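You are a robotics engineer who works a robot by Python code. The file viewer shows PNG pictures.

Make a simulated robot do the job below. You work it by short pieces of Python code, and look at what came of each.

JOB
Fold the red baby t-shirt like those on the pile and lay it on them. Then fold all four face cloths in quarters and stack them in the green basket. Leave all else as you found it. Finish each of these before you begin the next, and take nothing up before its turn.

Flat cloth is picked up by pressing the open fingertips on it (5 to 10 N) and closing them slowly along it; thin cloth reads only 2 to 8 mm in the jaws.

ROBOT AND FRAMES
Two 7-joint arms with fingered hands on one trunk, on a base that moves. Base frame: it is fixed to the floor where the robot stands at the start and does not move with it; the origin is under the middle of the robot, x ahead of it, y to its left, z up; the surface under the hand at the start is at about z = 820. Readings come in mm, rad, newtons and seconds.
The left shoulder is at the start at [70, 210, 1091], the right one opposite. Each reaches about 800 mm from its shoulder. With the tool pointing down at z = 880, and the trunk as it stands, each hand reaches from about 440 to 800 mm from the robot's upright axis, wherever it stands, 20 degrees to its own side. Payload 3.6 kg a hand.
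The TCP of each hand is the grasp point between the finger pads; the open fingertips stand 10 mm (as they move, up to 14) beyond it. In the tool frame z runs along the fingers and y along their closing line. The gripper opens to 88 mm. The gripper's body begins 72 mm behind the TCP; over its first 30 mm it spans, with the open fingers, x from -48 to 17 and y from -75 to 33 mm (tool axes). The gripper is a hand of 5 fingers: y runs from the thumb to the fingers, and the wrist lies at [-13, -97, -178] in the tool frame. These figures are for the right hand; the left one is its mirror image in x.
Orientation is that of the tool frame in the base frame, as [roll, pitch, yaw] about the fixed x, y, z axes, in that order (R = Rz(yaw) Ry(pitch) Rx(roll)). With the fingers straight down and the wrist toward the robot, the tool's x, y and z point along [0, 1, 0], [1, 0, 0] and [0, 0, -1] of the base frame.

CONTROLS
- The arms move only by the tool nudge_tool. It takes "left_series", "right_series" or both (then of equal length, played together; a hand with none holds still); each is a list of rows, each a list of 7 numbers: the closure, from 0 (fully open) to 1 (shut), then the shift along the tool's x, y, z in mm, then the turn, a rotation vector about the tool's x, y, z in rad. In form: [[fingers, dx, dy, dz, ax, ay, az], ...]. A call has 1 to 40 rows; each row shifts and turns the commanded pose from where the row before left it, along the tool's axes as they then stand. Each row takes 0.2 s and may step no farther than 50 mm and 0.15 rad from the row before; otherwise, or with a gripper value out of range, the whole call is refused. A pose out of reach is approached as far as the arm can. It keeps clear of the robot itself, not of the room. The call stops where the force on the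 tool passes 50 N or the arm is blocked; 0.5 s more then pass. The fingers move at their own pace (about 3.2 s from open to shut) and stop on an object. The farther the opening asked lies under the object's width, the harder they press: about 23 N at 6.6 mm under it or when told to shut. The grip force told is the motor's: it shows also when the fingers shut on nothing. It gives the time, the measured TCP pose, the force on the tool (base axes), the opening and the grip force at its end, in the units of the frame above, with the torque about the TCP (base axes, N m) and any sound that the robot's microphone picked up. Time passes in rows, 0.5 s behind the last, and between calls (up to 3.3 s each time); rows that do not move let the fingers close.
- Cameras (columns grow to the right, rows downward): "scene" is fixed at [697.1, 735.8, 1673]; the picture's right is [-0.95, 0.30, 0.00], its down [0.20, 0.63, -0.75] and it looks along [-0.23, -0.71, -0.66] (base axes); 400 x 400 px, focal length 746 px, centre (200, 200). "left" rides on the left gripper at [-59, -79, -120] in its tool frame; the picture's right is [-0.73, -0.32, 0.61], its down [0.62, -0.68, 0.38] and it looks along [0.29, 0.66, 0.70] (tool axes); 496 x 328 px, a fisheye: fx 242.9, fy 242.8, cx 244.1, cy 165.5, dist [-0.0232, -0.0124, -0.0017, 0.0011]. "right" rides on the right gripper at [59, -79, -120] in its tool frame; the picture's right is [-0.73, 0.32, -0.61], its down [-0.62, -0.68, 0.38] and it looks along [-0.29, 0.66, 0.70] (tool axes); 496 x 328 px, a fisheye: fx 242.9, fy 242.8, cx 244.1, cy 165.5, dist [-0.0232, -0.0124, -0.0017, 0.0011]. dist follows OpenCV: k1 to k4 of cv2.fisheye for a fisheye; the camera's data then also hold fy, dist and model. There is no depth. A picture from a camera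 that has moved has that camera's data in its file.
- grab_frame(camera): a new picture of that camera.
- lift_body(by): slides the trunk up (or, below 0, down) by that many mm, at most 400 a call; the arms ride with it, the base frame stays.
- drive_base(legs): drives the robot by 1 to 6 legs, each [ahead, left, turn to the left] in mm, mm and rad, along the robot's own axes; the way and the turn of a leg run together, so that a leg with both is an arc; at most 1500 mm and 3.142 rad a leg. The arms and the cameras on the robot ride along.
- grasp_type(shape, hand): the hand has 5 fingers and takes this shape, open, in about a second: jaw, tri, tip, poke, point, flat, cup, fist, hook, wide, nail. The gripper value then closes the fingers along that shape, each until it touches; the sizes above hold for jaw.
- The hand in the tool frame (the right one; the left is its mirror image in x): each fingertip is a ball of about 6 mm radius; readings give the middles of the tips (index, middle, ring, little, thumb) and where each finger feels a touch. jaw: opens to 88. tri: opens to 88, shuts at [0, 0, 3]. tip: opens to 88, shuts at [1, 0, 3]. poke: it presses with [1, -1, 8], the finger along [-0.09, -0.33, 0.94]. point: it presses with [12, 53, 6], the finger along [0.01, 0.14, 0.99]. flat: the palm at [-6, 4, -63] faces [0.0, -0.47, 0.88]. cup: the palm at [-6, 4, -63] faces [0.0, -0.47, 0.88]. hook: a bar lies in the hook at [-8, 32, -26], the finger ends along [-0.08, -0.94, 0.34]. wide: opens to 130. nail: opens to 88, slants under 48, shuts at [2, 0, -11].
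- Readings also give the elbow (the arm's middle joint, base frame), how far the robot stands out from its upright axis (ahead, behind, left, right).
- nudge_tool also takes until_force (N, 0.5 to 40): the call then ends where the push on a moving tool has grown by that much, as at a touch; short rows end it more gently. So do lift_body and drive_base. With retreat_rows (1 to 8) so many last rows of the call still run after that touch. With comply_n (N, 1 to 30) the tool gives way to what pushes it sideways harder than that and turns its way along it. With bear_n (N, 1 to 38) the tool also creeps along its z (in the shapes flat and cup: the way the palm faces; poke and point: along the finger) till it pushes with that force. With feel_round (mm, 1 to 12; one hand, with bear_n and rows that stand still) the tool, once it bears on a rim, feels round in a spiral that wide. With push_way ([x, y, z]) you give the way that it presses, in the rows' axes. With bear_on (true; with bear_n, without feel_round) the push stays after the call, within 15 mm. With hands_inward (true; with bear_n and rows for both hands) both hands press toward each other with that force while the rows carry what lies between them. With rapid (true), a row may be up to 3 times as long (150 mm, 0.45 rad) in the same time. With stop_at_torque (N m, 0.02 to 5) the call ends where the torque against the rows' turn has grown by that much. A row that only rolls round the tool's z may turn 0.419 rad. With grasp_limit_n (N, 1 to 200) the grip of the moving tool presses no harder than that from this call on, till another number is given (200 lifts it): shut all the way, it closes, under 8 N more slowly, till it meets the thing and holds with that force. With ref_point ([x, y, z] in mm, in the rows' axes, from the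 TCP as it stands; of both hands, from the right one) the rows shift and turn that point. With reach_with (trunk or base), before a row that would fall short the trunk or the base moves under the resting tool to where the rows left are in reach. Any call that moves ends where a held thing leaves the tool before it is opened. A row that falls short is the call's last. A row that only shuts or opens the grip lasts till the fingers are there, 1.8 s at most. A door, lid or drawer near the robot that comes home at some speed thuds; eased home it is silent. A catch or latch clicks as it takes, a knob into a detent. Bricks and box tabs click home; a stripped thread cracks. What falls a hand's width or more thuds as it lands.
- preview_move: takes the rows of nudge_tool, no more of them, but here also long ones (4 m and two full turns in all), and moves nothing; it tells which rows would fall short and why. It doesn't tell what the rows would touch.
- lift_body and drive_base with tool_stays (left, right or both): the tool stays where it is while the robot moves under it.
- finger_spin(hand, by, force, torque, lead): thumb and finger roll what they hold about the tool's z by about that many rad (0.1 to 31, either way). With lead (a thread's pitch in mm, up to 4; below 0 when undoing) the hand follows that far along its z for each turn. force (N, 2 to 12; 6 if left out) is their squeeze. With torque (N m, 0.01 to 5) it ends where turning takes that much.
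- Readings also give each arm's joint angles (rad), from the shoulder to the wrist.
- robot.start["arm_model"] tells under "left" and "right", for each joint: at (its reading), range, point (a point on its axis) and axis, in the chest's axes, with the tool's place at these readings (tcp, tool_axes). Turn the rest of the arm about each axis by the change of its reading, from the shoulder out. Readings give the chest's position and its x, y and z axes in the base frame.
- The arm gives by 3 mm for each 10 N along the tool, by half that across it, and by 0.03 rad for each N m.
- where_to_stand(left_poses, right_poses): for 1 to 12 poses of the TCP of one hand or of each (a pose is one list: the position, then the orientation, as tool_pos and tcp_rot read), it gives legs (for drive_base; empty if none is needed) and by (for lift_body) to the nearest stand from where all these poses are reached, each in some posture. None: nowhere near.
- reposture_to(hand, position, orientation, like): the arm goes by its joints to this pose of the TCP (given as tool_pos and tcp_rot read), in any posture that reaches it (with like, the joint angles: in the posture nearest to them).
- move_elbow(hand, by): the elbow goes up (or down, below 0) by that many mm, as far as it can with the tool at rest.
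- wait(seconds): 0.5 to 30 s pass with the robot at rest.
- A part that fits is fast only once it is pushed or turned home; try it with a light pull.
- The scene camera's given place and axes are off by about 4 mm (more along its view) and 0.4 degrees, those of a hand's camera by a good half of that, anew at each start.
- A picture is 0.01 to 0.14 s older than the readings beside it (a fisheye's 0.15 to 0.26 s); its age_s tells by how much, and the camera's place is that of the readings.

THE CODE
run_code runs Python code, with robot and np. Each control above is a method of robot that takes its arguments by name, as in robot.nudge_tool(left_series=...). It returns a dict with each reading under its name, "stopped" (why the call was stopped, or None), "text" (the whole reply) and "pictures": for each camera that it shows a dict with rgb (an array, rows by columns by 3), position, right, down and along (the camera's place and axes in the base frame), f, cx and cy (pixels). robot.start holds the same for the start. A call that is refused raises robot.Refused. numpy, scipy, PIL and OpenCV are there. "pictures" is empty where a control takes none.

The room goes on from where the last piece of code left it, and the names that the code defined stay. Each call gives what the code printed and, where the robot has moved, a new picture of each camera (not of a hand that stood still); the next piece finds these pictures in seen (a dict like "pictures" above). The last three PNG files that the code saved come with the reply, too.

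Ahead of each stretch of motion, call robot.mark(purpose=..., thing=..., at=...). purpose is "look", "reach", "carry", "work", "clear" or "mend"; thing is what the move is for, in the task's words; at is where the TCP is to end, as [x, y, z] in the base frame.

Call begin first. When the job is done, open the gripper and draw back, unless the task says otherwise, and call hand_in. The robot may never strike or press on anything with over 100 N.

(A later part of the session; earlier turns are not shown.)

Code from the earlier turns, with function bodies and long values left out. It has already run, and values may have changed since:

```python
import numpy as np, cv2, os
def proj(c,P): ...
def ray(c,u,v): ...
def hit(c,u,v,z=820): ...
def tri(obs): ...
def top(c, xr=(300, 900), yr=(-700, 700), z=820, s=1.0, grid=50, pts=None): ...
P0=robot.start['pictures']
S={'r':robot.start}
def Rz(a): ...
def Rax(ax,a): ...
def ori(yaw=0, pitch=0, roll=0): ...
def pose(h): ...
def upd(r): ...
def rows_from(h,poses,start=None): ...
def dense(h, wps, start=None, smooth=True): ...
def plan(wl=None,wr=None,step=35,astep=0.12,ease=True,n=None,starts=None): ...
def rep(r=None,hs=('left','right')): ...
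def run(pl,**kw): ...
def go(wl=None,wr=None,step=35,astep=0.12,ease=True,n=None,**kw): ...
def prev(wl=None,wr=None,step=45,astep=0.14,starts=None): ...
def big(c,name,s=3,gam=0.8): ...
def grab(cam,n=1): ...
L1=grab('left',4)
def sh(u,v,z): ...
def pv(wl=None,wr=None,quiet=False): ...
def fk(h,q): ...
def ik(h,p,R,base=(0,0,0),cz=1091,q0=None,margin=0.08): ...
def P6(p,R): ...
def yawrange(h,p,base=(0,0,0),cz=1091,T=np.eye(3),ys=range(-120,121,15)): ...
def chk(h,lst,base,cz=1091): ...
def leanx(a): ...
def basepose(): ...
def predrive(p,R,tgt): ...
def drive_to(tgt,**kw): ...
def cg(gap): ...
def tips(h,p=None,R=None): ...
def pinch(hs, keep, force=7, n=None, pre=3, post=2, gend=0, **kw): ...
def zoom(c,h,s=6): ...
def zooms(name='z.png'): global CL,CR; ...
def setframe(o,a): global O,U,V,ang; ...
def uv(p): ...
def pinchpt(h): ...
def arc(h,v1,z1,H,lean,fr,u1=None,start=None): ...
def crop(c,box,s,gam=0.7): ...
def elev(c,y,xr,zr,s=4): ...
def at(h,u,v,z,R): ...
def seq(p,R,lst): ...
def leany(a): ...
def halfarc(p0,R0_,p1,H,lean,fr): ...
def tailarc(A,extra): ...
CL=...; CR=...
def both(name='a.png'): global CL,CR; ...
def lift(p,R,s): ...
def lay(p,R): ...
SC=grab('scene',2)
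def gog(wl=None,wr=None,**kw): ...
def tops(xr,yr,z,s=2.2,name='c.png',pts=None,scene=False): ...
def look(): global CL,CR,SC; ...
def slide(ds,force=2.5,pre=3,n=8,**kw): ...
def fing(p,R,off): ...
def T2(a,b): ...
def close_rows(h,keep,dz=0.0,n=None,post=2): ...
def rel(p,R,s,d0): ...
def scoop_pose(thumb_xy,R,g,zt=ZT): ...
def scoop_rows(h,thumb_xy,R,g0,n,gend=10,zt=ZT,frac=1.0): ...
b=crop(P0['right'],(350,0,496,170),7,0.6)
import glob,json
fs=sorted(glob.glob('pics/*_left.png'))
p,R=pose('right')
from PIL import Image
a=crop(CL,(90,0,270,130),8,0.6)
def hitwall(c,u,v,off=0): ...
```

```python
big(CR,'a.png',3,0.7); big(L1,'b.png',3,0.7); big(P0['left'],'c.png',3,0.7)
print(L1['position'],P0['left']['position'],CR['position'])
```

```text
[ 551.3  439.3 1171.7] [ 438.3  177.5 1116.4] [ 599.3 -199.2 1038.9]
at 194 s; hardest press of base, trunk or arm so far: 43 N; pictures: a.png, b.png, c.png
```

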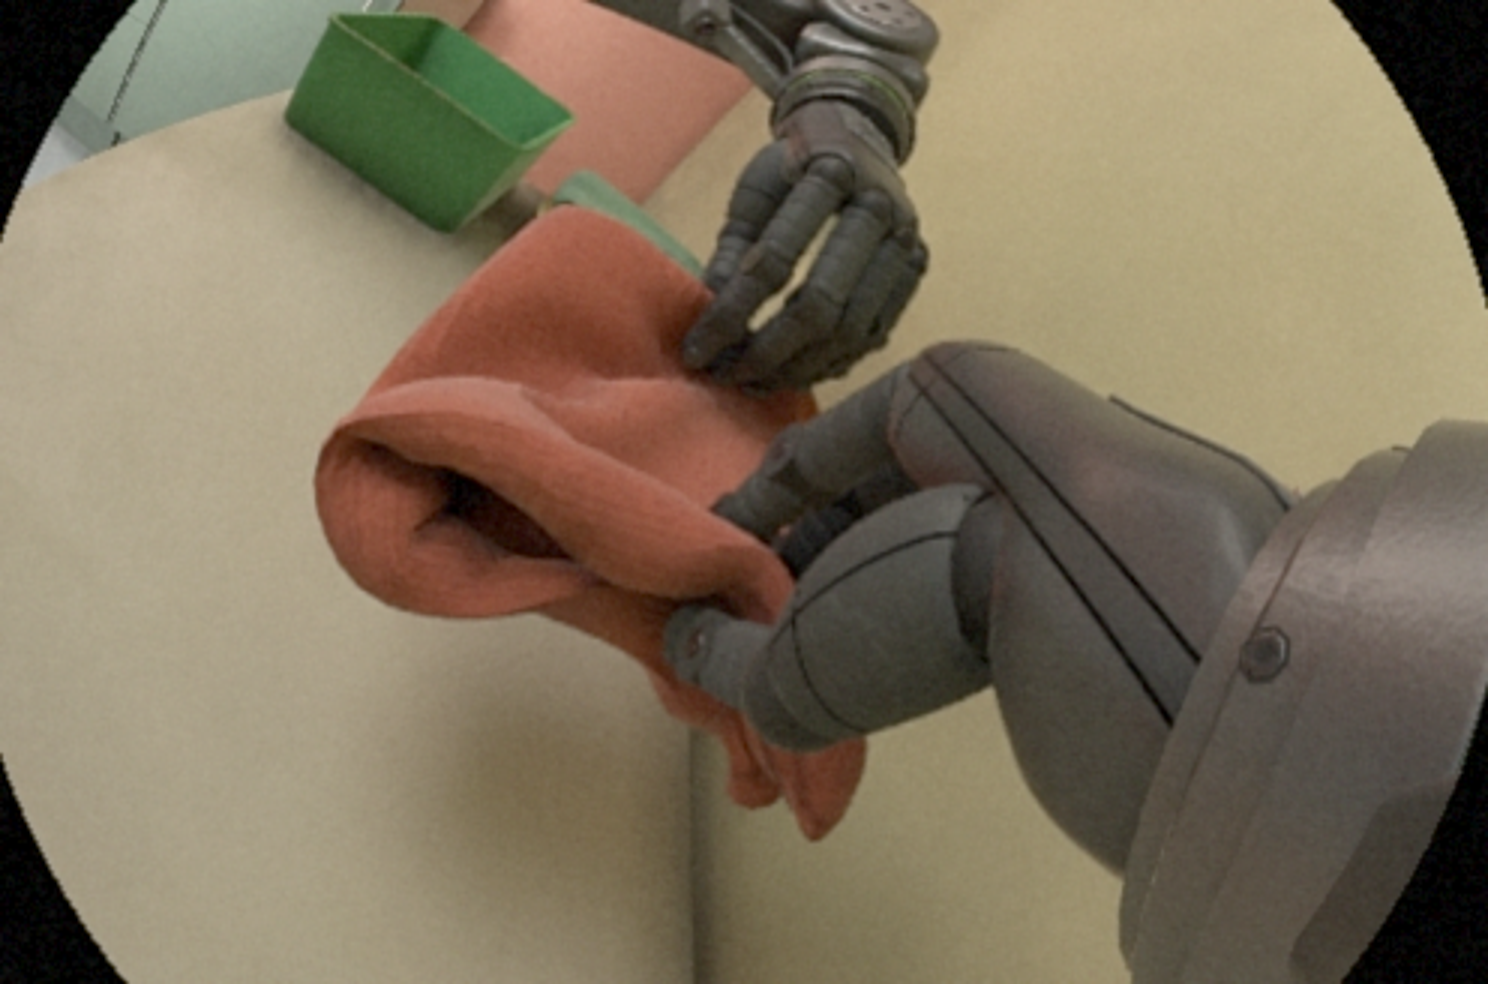

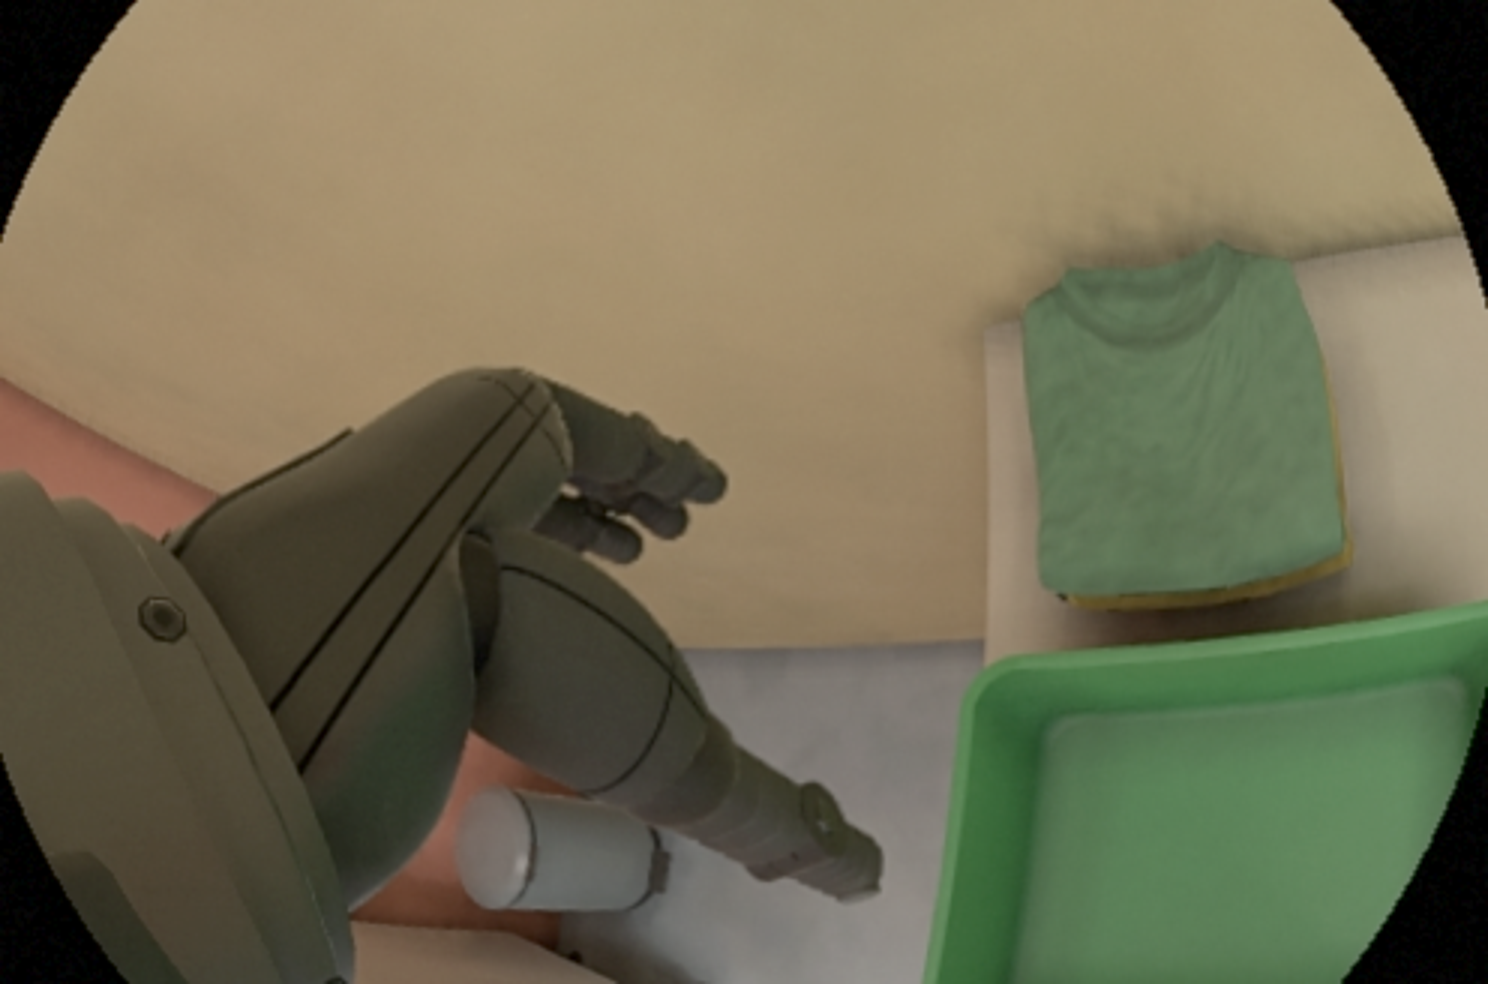

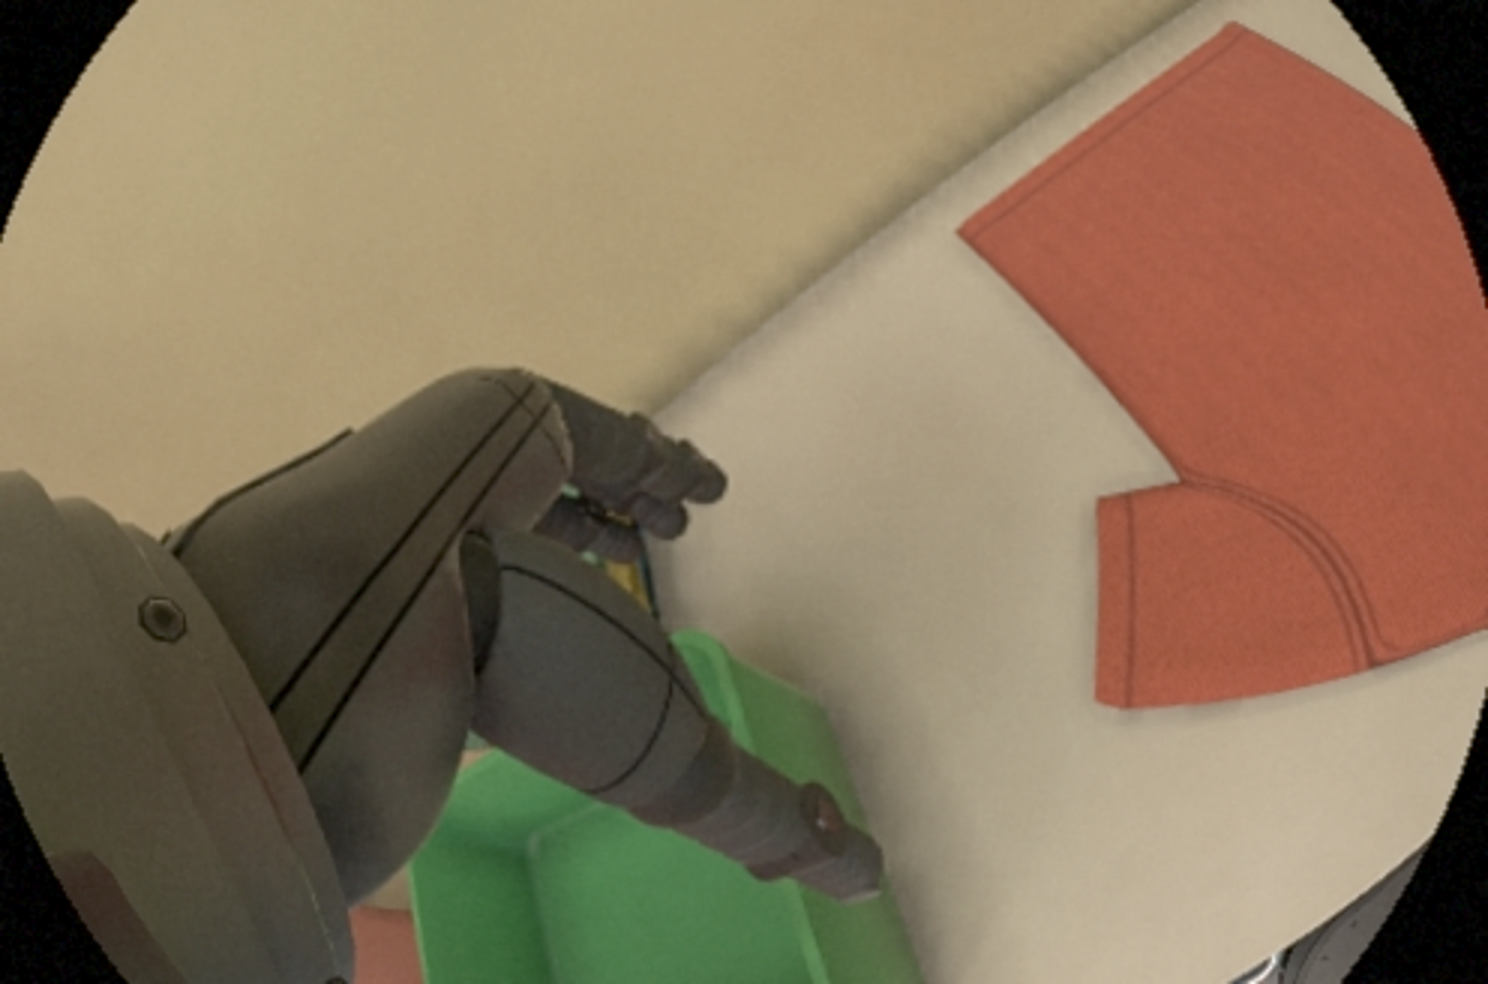

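```python
for nm,c,u,v in [('bin foot',L1,665,870),('wall/floor',L1,560,930),('cab foot',L1,615,980),('cab foot2',L1,575,958),('wall',L1,800,647),('cabR',CR,115,140),('cabR2',CR,70,97)]:
    print(nm,hit(c,u/3,v/3,0).round())
print(hitwall(CR,700/3,140/3),hitwall(L1,100/3,435/3))
# plan the placing
pl,Rl=pose('left'); pr,Rr=pose('right')
mid=(pl+pr)/2; print(mid, np.degrees(np.arctan2(*(pl-pr)[[0,1]])))
both()
```

```text
bin foot [ 413. 1503.    0.]
wall/floor [ 205. 1824.    0.]
cab foot [ 126. 1623.    0.]
cab foot2 [ 146. 1761.    0.]
wall [ 888. 1205.    0.]
cabR [-534. 1522.    0.]
cabR2 [-847. 1574.    0.]
[ 915.29873007 1718.55328666  854.38568555] [ 916.90327848 1741.47540684 1259.04415967]
[685.45 -34.3  960.5 ] 1.6740446802175621
at 194 s; hardest press of base, trunk or arm so far: 43 N; pictures: a.png
```

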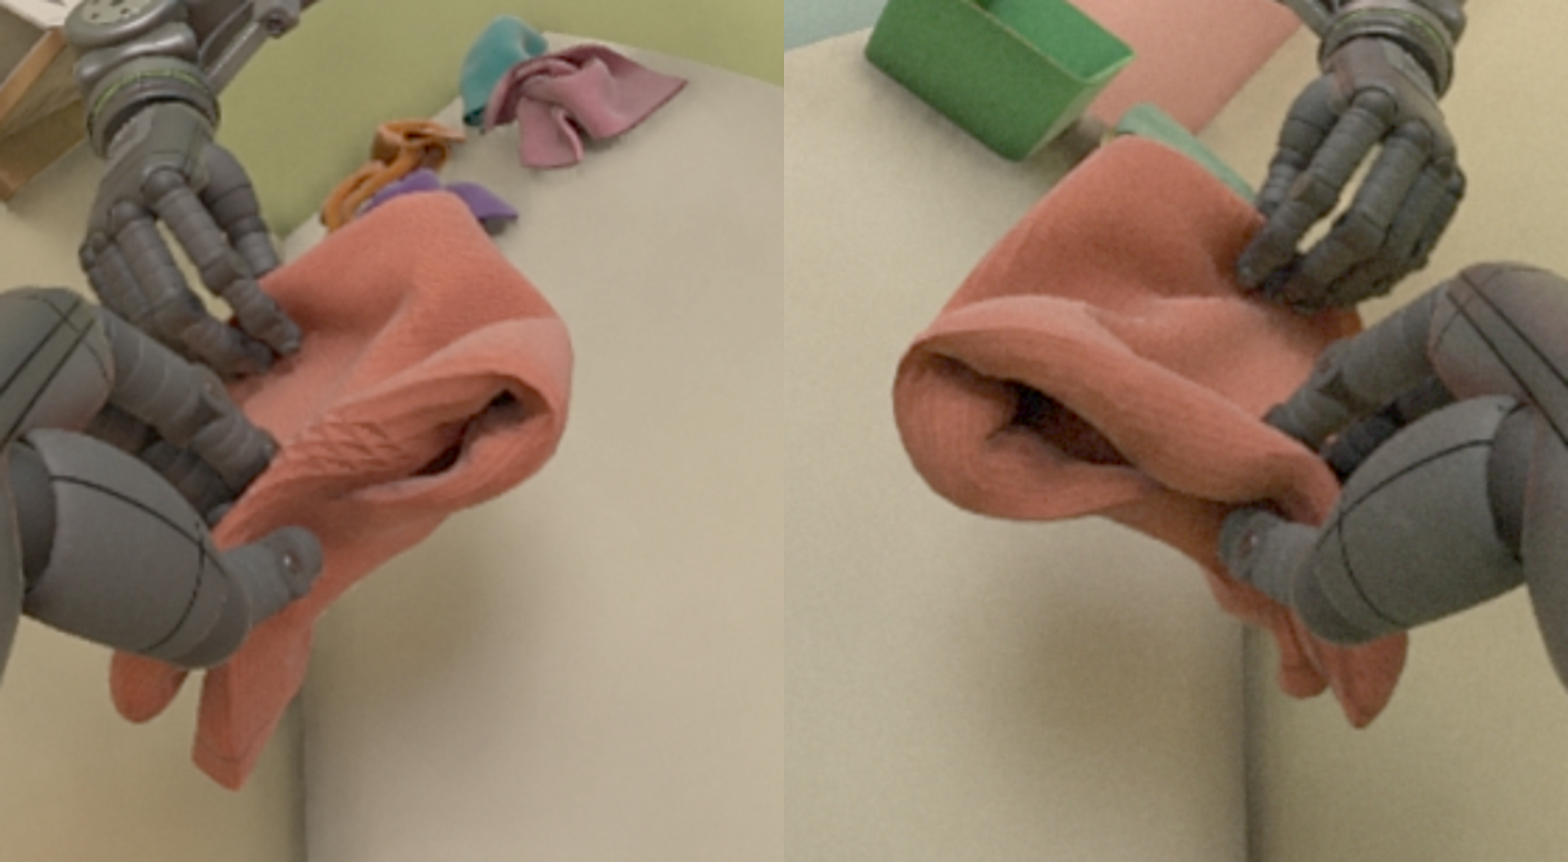

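```python
print(T2((235,785),(1300,695))); print(T2((140,720),(1360,725)))
print(T2((555,325),(1140,140))); print(T2((440,195),(915,345)))
def both_pose(mid_,dyaw,half=None):
    A=Rz(dyaw); h=(pl-pr)/2; h=np.array([h[0],h[1],0]) if half is None else half
    return (np.array(mid_)+A@h,A@Rl),(np.array(mid_)-A@h,A@Rr)
for base in [(89,365,-3.3),(92,410,-3.3)]:
  print(base)
  for m in [(750,431,935),(730,432,895)]:
    a,b=both_pose(m,4.5); chk('left',[a],base); chk('right',[b],base)
```

```text
(array([855., -26., 807.]), 2.9)
(array([870., -55., 848.]), 14.1)
(array([619.,  39., 972.]), 5.1)
(array([602., -99., 954.]), 3.7)
(89, 365, -3.3)
   left [747. 494. 935.] err 0.0 0.000 q [ 1.36  0.54 -1.13  0.76  2.19 -1.33 -1.31] elbow [ 452.  690. 1046.] wrist [ 742.  651. 1063.]
   right [753. 368. 935.] err 1.7 0.009 q [ 1.4   0.02 -0.99  0.45  1.93 -1.23 -1.24] elbow [ 453.  151. 1056.] wrist [ 739.  212. 1064.]
   left [727. 495. 895.] err 0.0 0.000 q [ 1.19  0.59 -0.96  0.93  2.06 -1.3  -1.27] elbow [ 435.  707. 1007.] wrist [ 722.  652. 1023.]
   right [733. 369. 895.] err 0.0 0.000 q [ 1.28  0.12 -1.03  0.69  1.92 -1.15 -1.18] elbow [ 445.  121. 1018.] wrist [ 723.  213. 1024.]
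(92, 410, -3.3)
   left [747. 494. 935.] err 0.0 0.000 q [ 1.29  0.47 -0.98  0.85  2.02 -1.3  -1.19] elbow [ 459.  717. 1029.] wrist [ 742.  651. 1063.]
   right [753. 368. 935.] err 0.0 0.000 q [ 1.39  0.12 -0.99  0.51  1.96 -1.29 -1.26] elbow [ 454.  165. 1052.] wrist [ 742.  212. 1064.]
   left [727. 495. 895.] err 0.0 0.000 q [ 1.18  0.54 -0.99  1.    2.02 -1.21 -1.19] elbow [ 443.  738. 1002.] wrist [ 722.  652. 1023.]
   right [733. 369. 895.] err 0.0 0.000 q [ 1.26  0.23 -1.02  0.76  1.95 -1.19 -1.19] elbow [ 441.  133. 1013.] wrist [ 723.  213. 1024.]
at 194 s; hardest press of base, trunk or arm so far: 43 N; pictures: none, as the robot has not moved
```

```python
robot.mark(purpose='carry',thing='folded red t-shirt to the pile',at=[730,432,895])
a0,b0=both_pose((676,-22,959),0.5)
a,b=both_pose((690,25,968),3.0)
gog([(*a0,None),(*a,None)],[(*b0,None),(*b,None)],step=20)
print(S['r']['text'][-600:])
if not S['r']['stopped']:
    drive_to((90,392,-3.3))
    both()
```

```text
t 196.6 stopped: None
  left [688.1, 89.2, 966.9] [2.75 0.   0.09] F [1.2, -0.9, 0.2] gap 7.7 grip 16.4
  right [692.4, -36.6, 968.3] [ 2.77 -0.01  2.96] F [0.9, -0.6, -2.1] gap 9.0 grip 15.9
   left joints allow a turn about the tool's z of: [0.175, -2.967] | right joints allow a turn about the tool's z of: [2.618, -0.349] | the right wrist leant on something, up to 11 N | hardest press of base, trunk or arm so far: 43 N | stops so far: 1
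_joint angles: [1.461, 0.314, -1.281, 0.953, 2.154, -1.065, -1.005]
right_elbow: [411.0, -318.0, 1065.0]
left joints allow a turn about the tool's z of: [0.175, -2.967]
right joints allow a turn about the tool's z of: [2.618, -0.349]
the right wrist leant on something, up to 11 N
trunk travel left (down, up): [-626.0, 314.0]
robot x, y, heading: [59.3, -15.0, -0.057]
stands out: [680.0, 270.0, 450.0, 350.0]
chest position: [64.0, -16.4, 1089.6]
chest axes: [[0.998, -0.063, -0.0039], [0.063, 0.998, -0.0006], [0.0039, 0.0004, 1.0]]
hardest press of base, trunk or arm so far: 43 N
stops so far: 1
t 199.2 stopped: None
  left [719.6, 492.0, 967.4] [2.76 0.   0.09] F [0.9, -0.9, 0.9] gap 7.7 grip 15.7
  right [724.0, 366.3, 968.1] [ 2.76 -0.01  2.96] F [0.8, 0.0, -1.7] gap 9.0 grip 16.0
   hardest press of base, trunk or arm so far: 43 N | stops so far: 1
base [ 89.6        386.3         -3.38045099] [95.6, 385.6, 1089.6]
at 200 s; hardest press of base, trunk or arm so far: 43 N; pictures: scene, right, left, a.png
```

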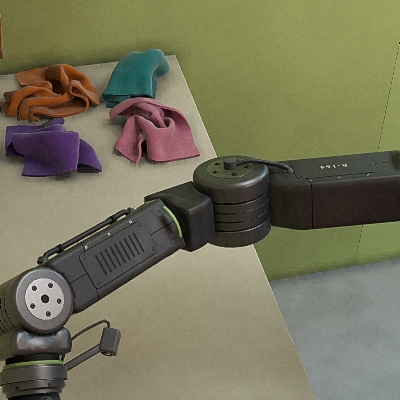

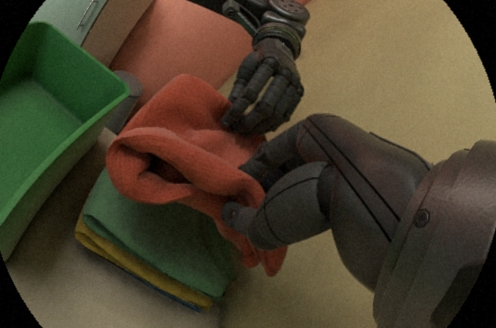

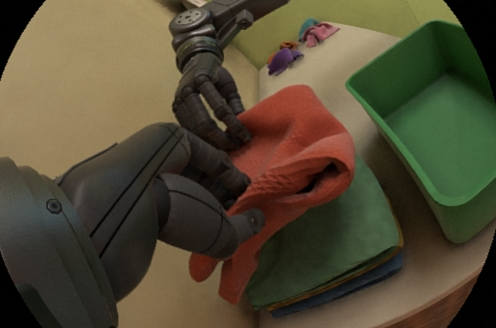

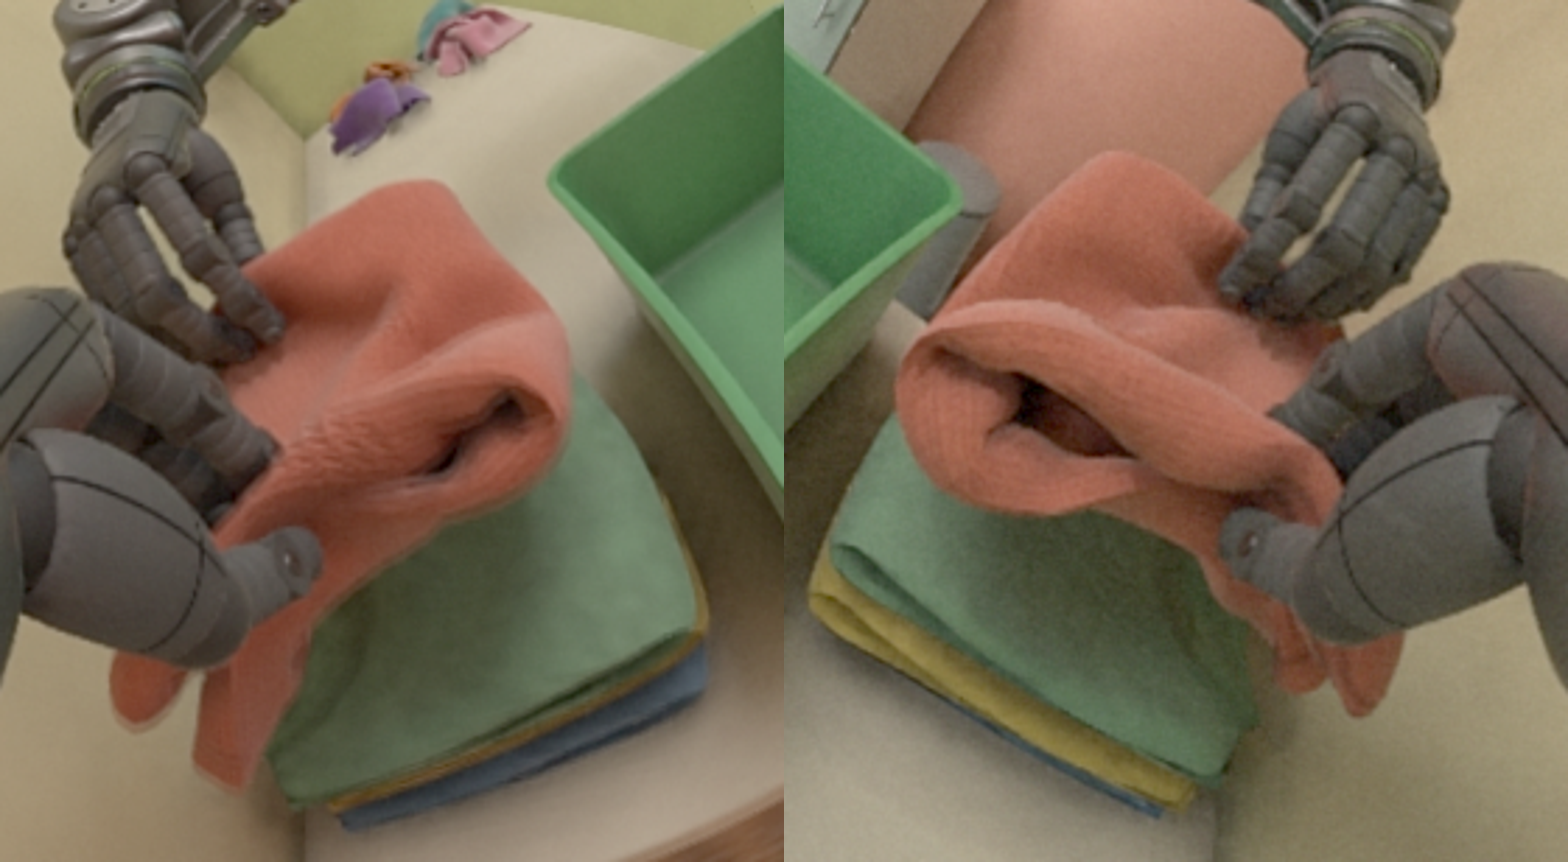

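```python
both()
def HL(u,v,z): return hit(CL,150+u/2.8,20+v/2.8,z).round(1)
def HR(u,v,z): return hit(CR,66+(u-784)/2.8,20+v/2.8,z).round(1)
print('L near corner',HL(692,628,876),'L far',HL(290,800,872),'neckL',HL(268,755,875),'blue',HL(705,700,822),HL(345,830,822))
print('R near corner',HR(833,548,876),'R far',HR(1220,780,872),'neck',HR(1255,720,875),'blue',HR(1160,818,822),'yellow',HR(812,600,848))
print('basket far right corner', HL(550,178,920),' far left', HR(960,205,920))
print('wall',HL(304,840,820),HR(1218,840,820))
tops((600,860),(300,560),878,s=3,pts=[(638,374),(650,510),(781,352),(796,501)])
print(T2((235,785),(1300,695)), T2((135,728),(1360,715)))
for y in (495,505,515):
    d=ray(CL,150+235/2.8,20+785/2.8); print(CL['position']+d*(y-CL['position'][1])/d[1])
```

```text
L near corner [655.1 515.9 876. ] L far [802.9 504.8 872. ] neckL [810.8 483.5 875. ] blue [663.1 515.6 822. ] [816.1 500.6 822. ]
R near corner [641.6 373.  876. ] R far [788.6 355.3 872. ] neck [803.4 384.  875. ] blue [797.3 354.3 822. ] yellow [642.  368.6 848. ]
basket far right corner [599.6 330.2 920. ]  far left [614.7 502.3 920. ]
wall [840.2 498.1 820. ] [828.8 351.3 820. ]
(array([890., 451., 815.]), 0.8) (array([908., 428., 856.]), 10.7)
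[822.63633276 495.         880.40329409]
[807.35779521 505.         895.36747756]
[792.07925767 515.         910.33166103]
at 200 s; hardest press of base, trunk or arm so far: 43 N; pictures: a.png, c.png
```

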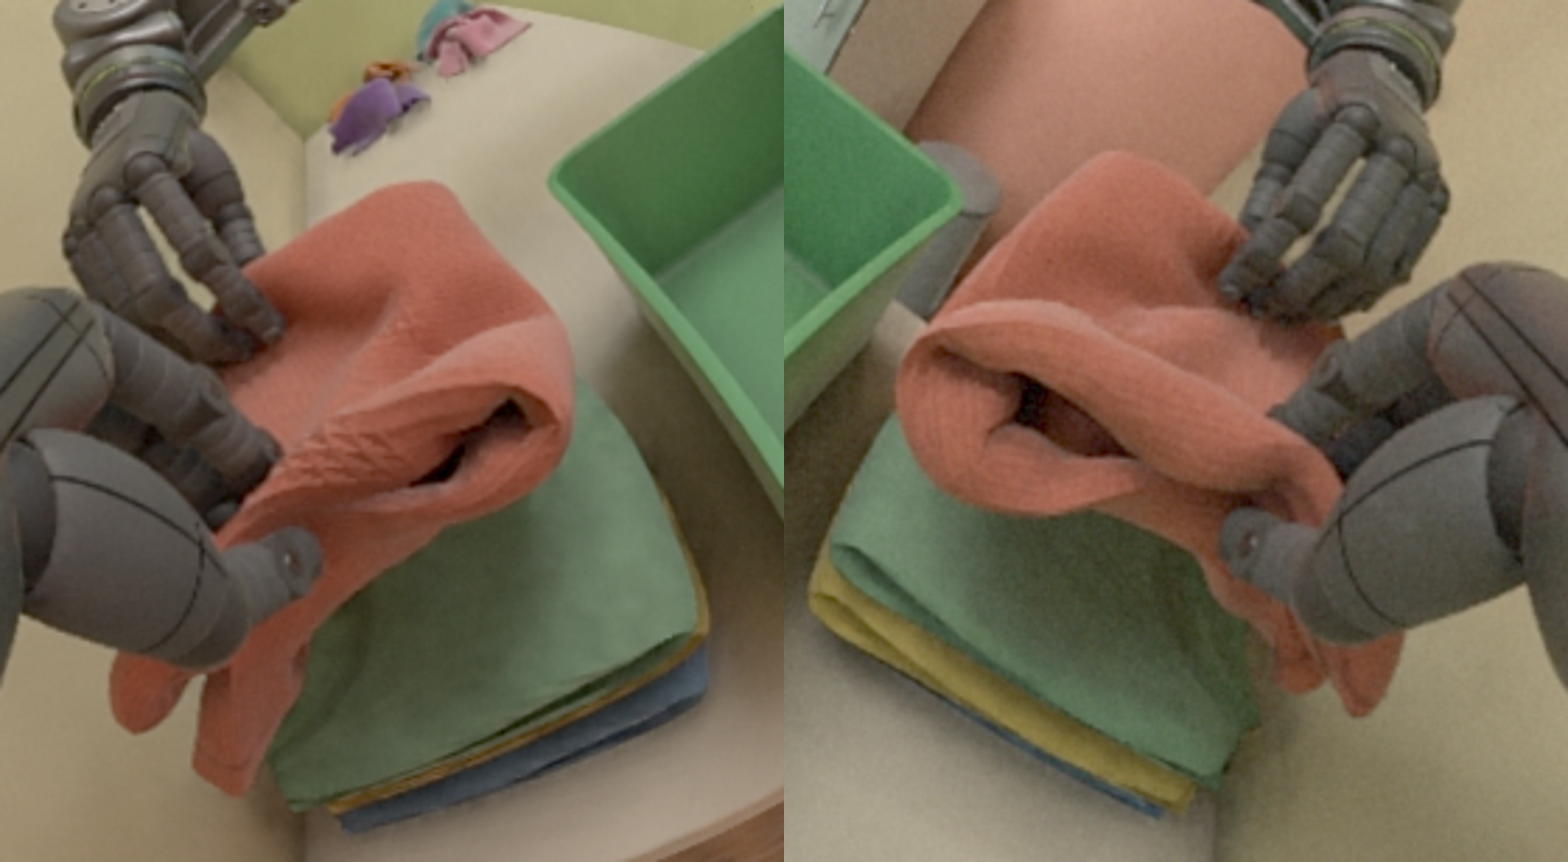

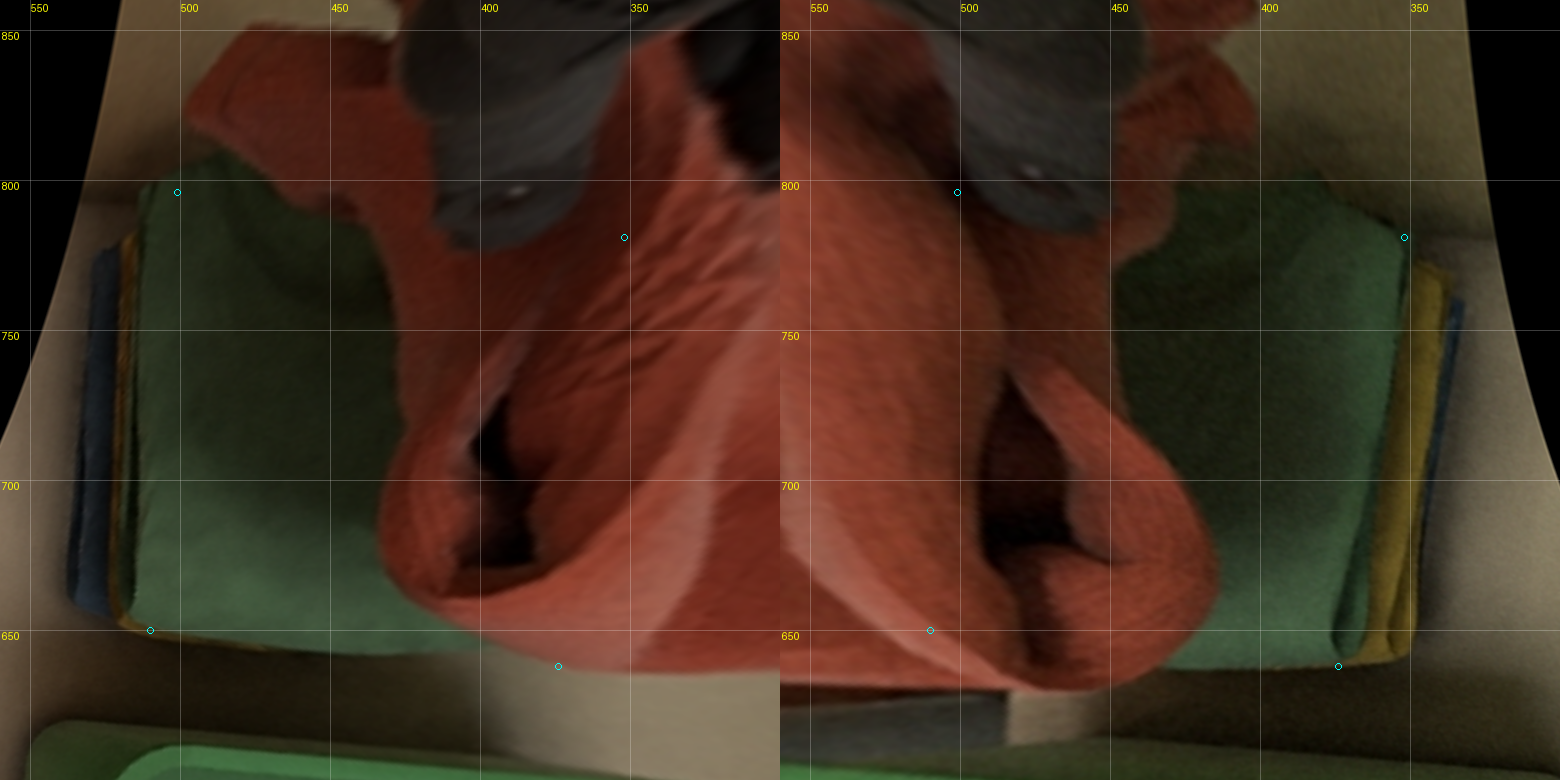

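```python
pl2,Rl2=pose('left'); pr2,Rr2=pose('right')
def bp(m,dy=0):
    A=Rz(dy); h=(pl2-pr2)/2; h[2]=0
    return (np.array(m)+A@h,A@Rl2,None),(np.array(m)-A@h,A@Rr2,None)
W=[bp((738,436,948)),bp((740,437,928)),bp((733,438,908)),bp((728,438,897))]
robot.mark(purpose='carry',thing='folded red t-shirt onto the pile',at=[728,438,897])
gog([w[0] for w in W],[w[1] for w in W],step=12)
both()
print(tips('left').round(),tips('right').round())
```

```text
t 201.6 stopped: None
  left [726.3, 502.7, 898.0] [2.75 0.   0.09] F [1.5, -1.0, 2.6] gap 7.7 grip 16.0
  right [730.6, 376.9, 897.8] [ 2.76 -0.    2.96] F [1.5, 0.1, 0.2] gap 9.0 grip 16.3
   left joints allow a turn about the tool's z of: [0.175, -3.142] | right joints allow a turn about the tool's z of: [0.524, -0.175] | hardest press of base, trunk or arm so far: 43 N | stops so far: 1
[[723. 491. 898.]
 [737. 494. 899.]
 [750. 500. 900.]
 [762. 505. 909.]
 [724. 505. 897.]] [[727. 390. 900.]
 [743. 386. 899.]
 [754. 378. 900.]
 [766. 373. 911.]
 [728. 376. 896.]]
at 202 s; hardest press of base, trunk or arm so far: 43 N; pictures: scene, right, left, a.png
```

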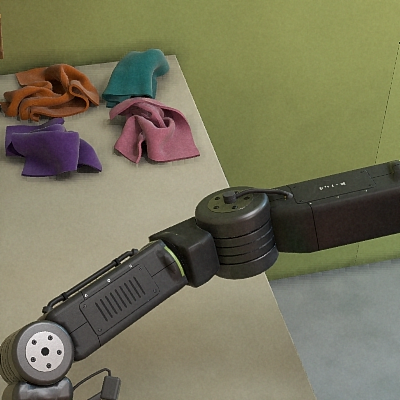

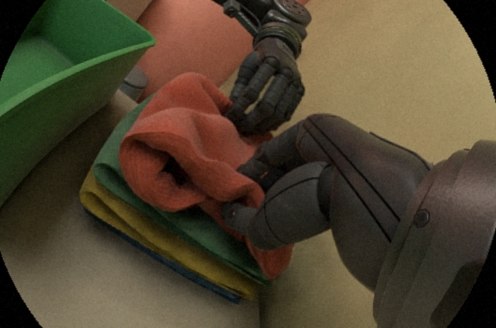

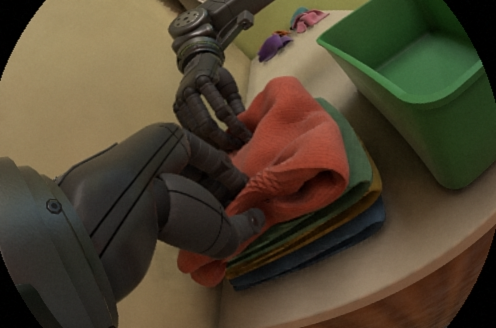

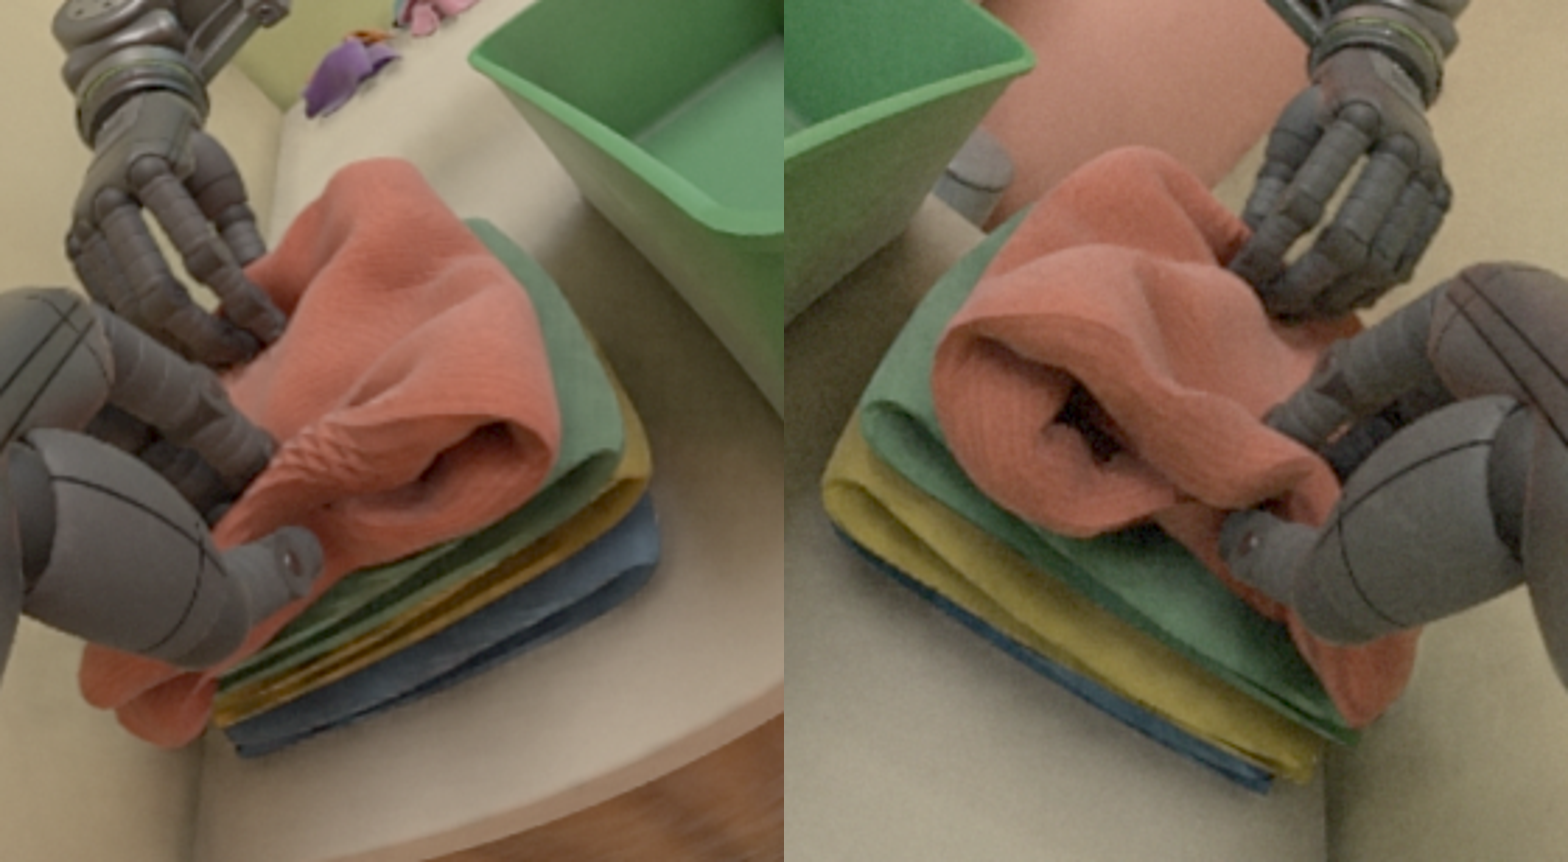

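```python
both()
tops((600,860),(300,560),895,s=3,pts=[(641.6,373),(655,516),(788.6,355),(803,505)])
print('L fold',[HL(555,440,z) for z in (895,905,915)],'R fold',[HR(935,370,z) for z in (895,905,915)])
print(T2((535,420),(1150,150)),T2((400,160),(955,325)))
print('L near corner',HL(620,452,876),'R',HR(865,405,876))
```

```text
L fold [array([664.2, 522.5, 895. ]), array([663.3, 533.5, 905. ]), array([662.5, 544.5, 915. ])] R fold [array([650.6, 369.5, 895. ]), array([650.7, 358. , 905. ]), array([650.8, 346.5, 915. ])]
(array([667., 528., 907.]), 2.5) (array([652., 367., 908.]), 2.6)
L near corner [655.1 516.5 876. ] R [641.3 370.  876. ]
at 206 s; hardest press of base, trunk or arm so far: 43 N; pictures: a.png, c.png
```

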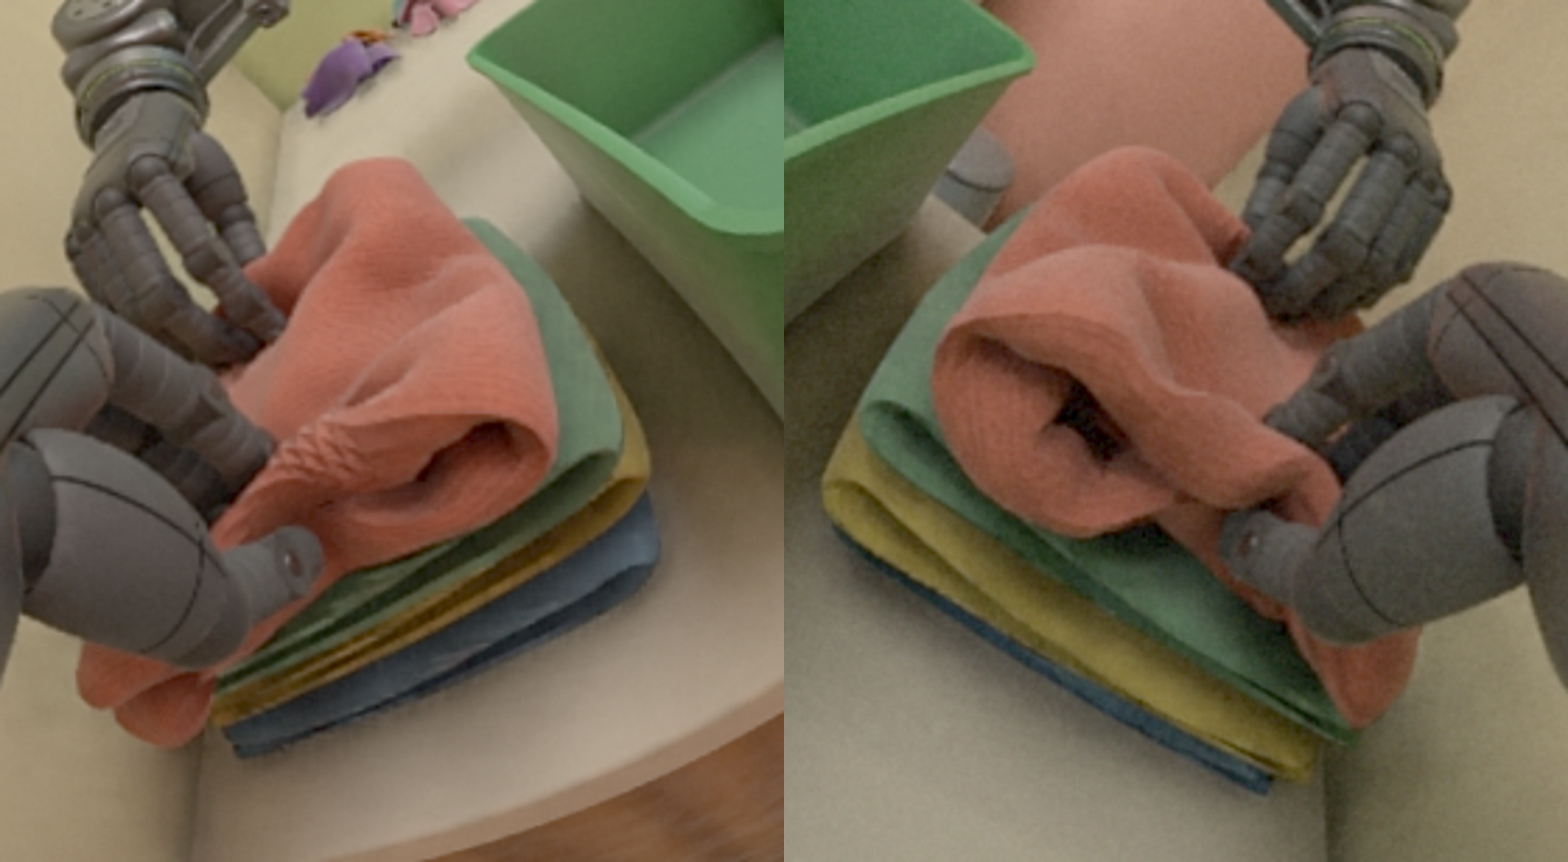

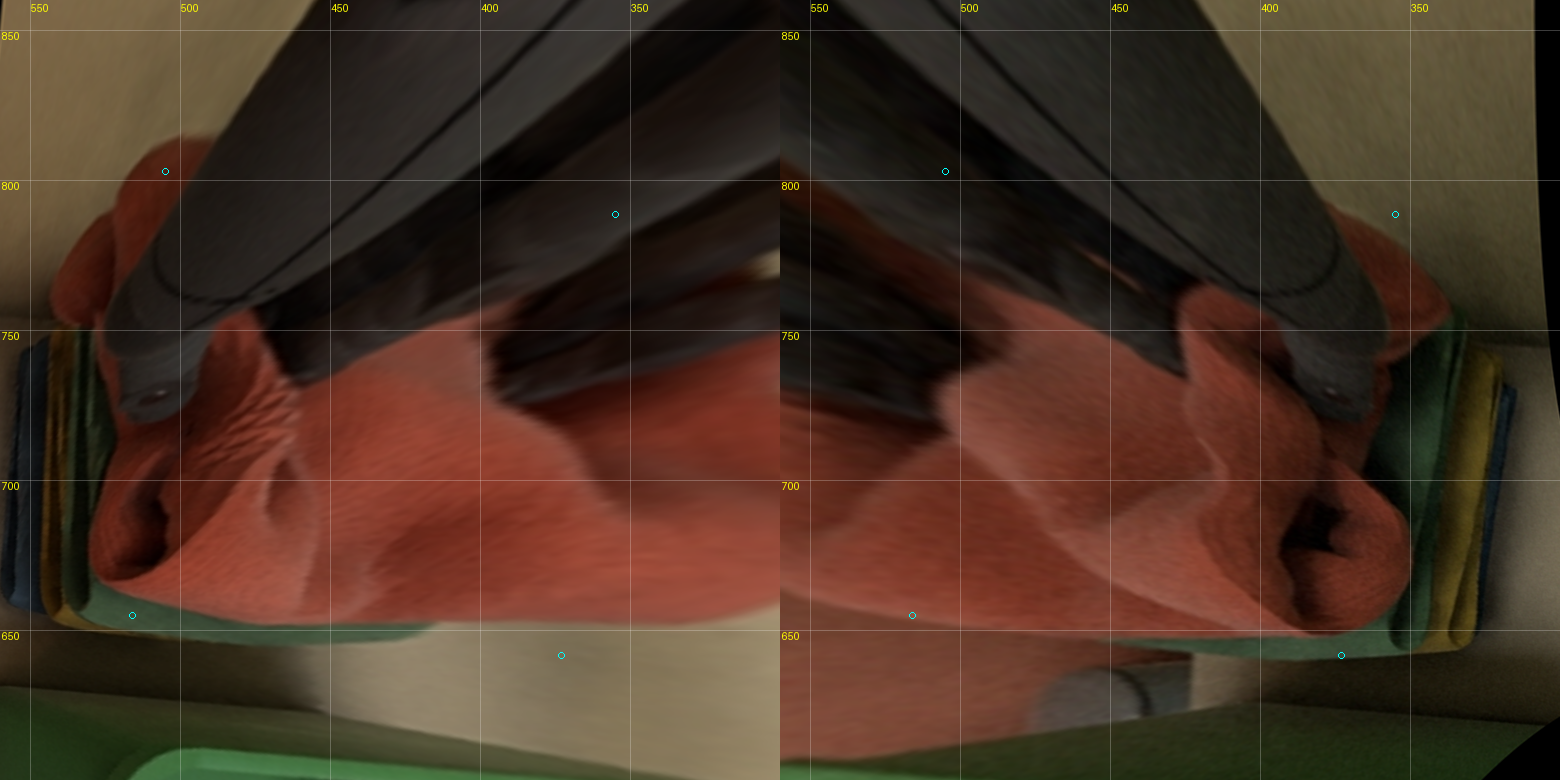

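```python
robot.mark(purpose='clear',thing='folded red t-shirt on the pile',at=[715,540,985])
def open_rows(h,g1,keep=1.0,dz=0.0,n=None,g0=None):
    p,R=pose(h); g0=S['r'][h+'_finger_gap'] if g0 is None else g0
    n=n or max(2,int((g1-g0)/5)); out=[]
    for i in range(1,n+1):
        g=g0+(g1-g0)*i/n
        out.append((p-R[:,1]*keep*(g-g0)/2+np.array([0,0,dz*i/n]),R,cg(g)))
    return out
pl_={}
for h,s in (('left',1),('right',-1)):
    o=open_rows(h,50,keep=0.8,dz=7,n=9); p,R,g=o[-1]
    o+=[(p+np.array([0,s*1,2]),R,g)]
    for dz,dy,dx in [(10,4,0),(25,9,-2),(45,15,-6),(65,21,-12),(80,25,-17),(88,27,-20)]:
        o.append((p+np.array([dx,s*dy,dz]),R,g))
    pl_[h]=o
print(robot.preview_move(**{h+'_series':rows_from(h,p) for h,p in pl_.items()})['text'][:300])
run(pl_)
both()
tops((600,860),(300,560),900,s=3,pts=[(641.6,373),(655,516),(788.6,355),(803,505)])
```

```text
every row is in reach
left fingertips at the last pose, as now bent (base frame): [[701.0, 533.0, 986.0], [714.0, 537.0, 986.0], [728.0, 543.0, 987.0], [741.0, 547.0, 997.0], [702.0, 548.0, 984.0]]
right fingertips at the last pose, as now bent (base frame): [[704.0, 348.0, 987.0], [720.0, 344.0, 98
t 210.3 stopped: None
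  left [704.0, 545.4, 985.0] [2.75 0.   0.1 ] F [1.2, -0.7, 0.0] gap 49.1 grip 0.1
  right [707.6, 335.1, 985.5] [ 2.77 -0.    2.96] F [0.9, -0.1, -1.5] gap 49.5 grip 0.1
   left joints allow a turn about the tool's z of: [0.175, -3.142] | right joints allow a turn about the tool's z of: [2.793, -0.349] | hardest press of base, trunk or arm so far: 43 N | stops so far: 1
at 210 s; hardest press of base, trunk or arm so far: 43 N; pictures: scene, right, left, a.png, c.png
```

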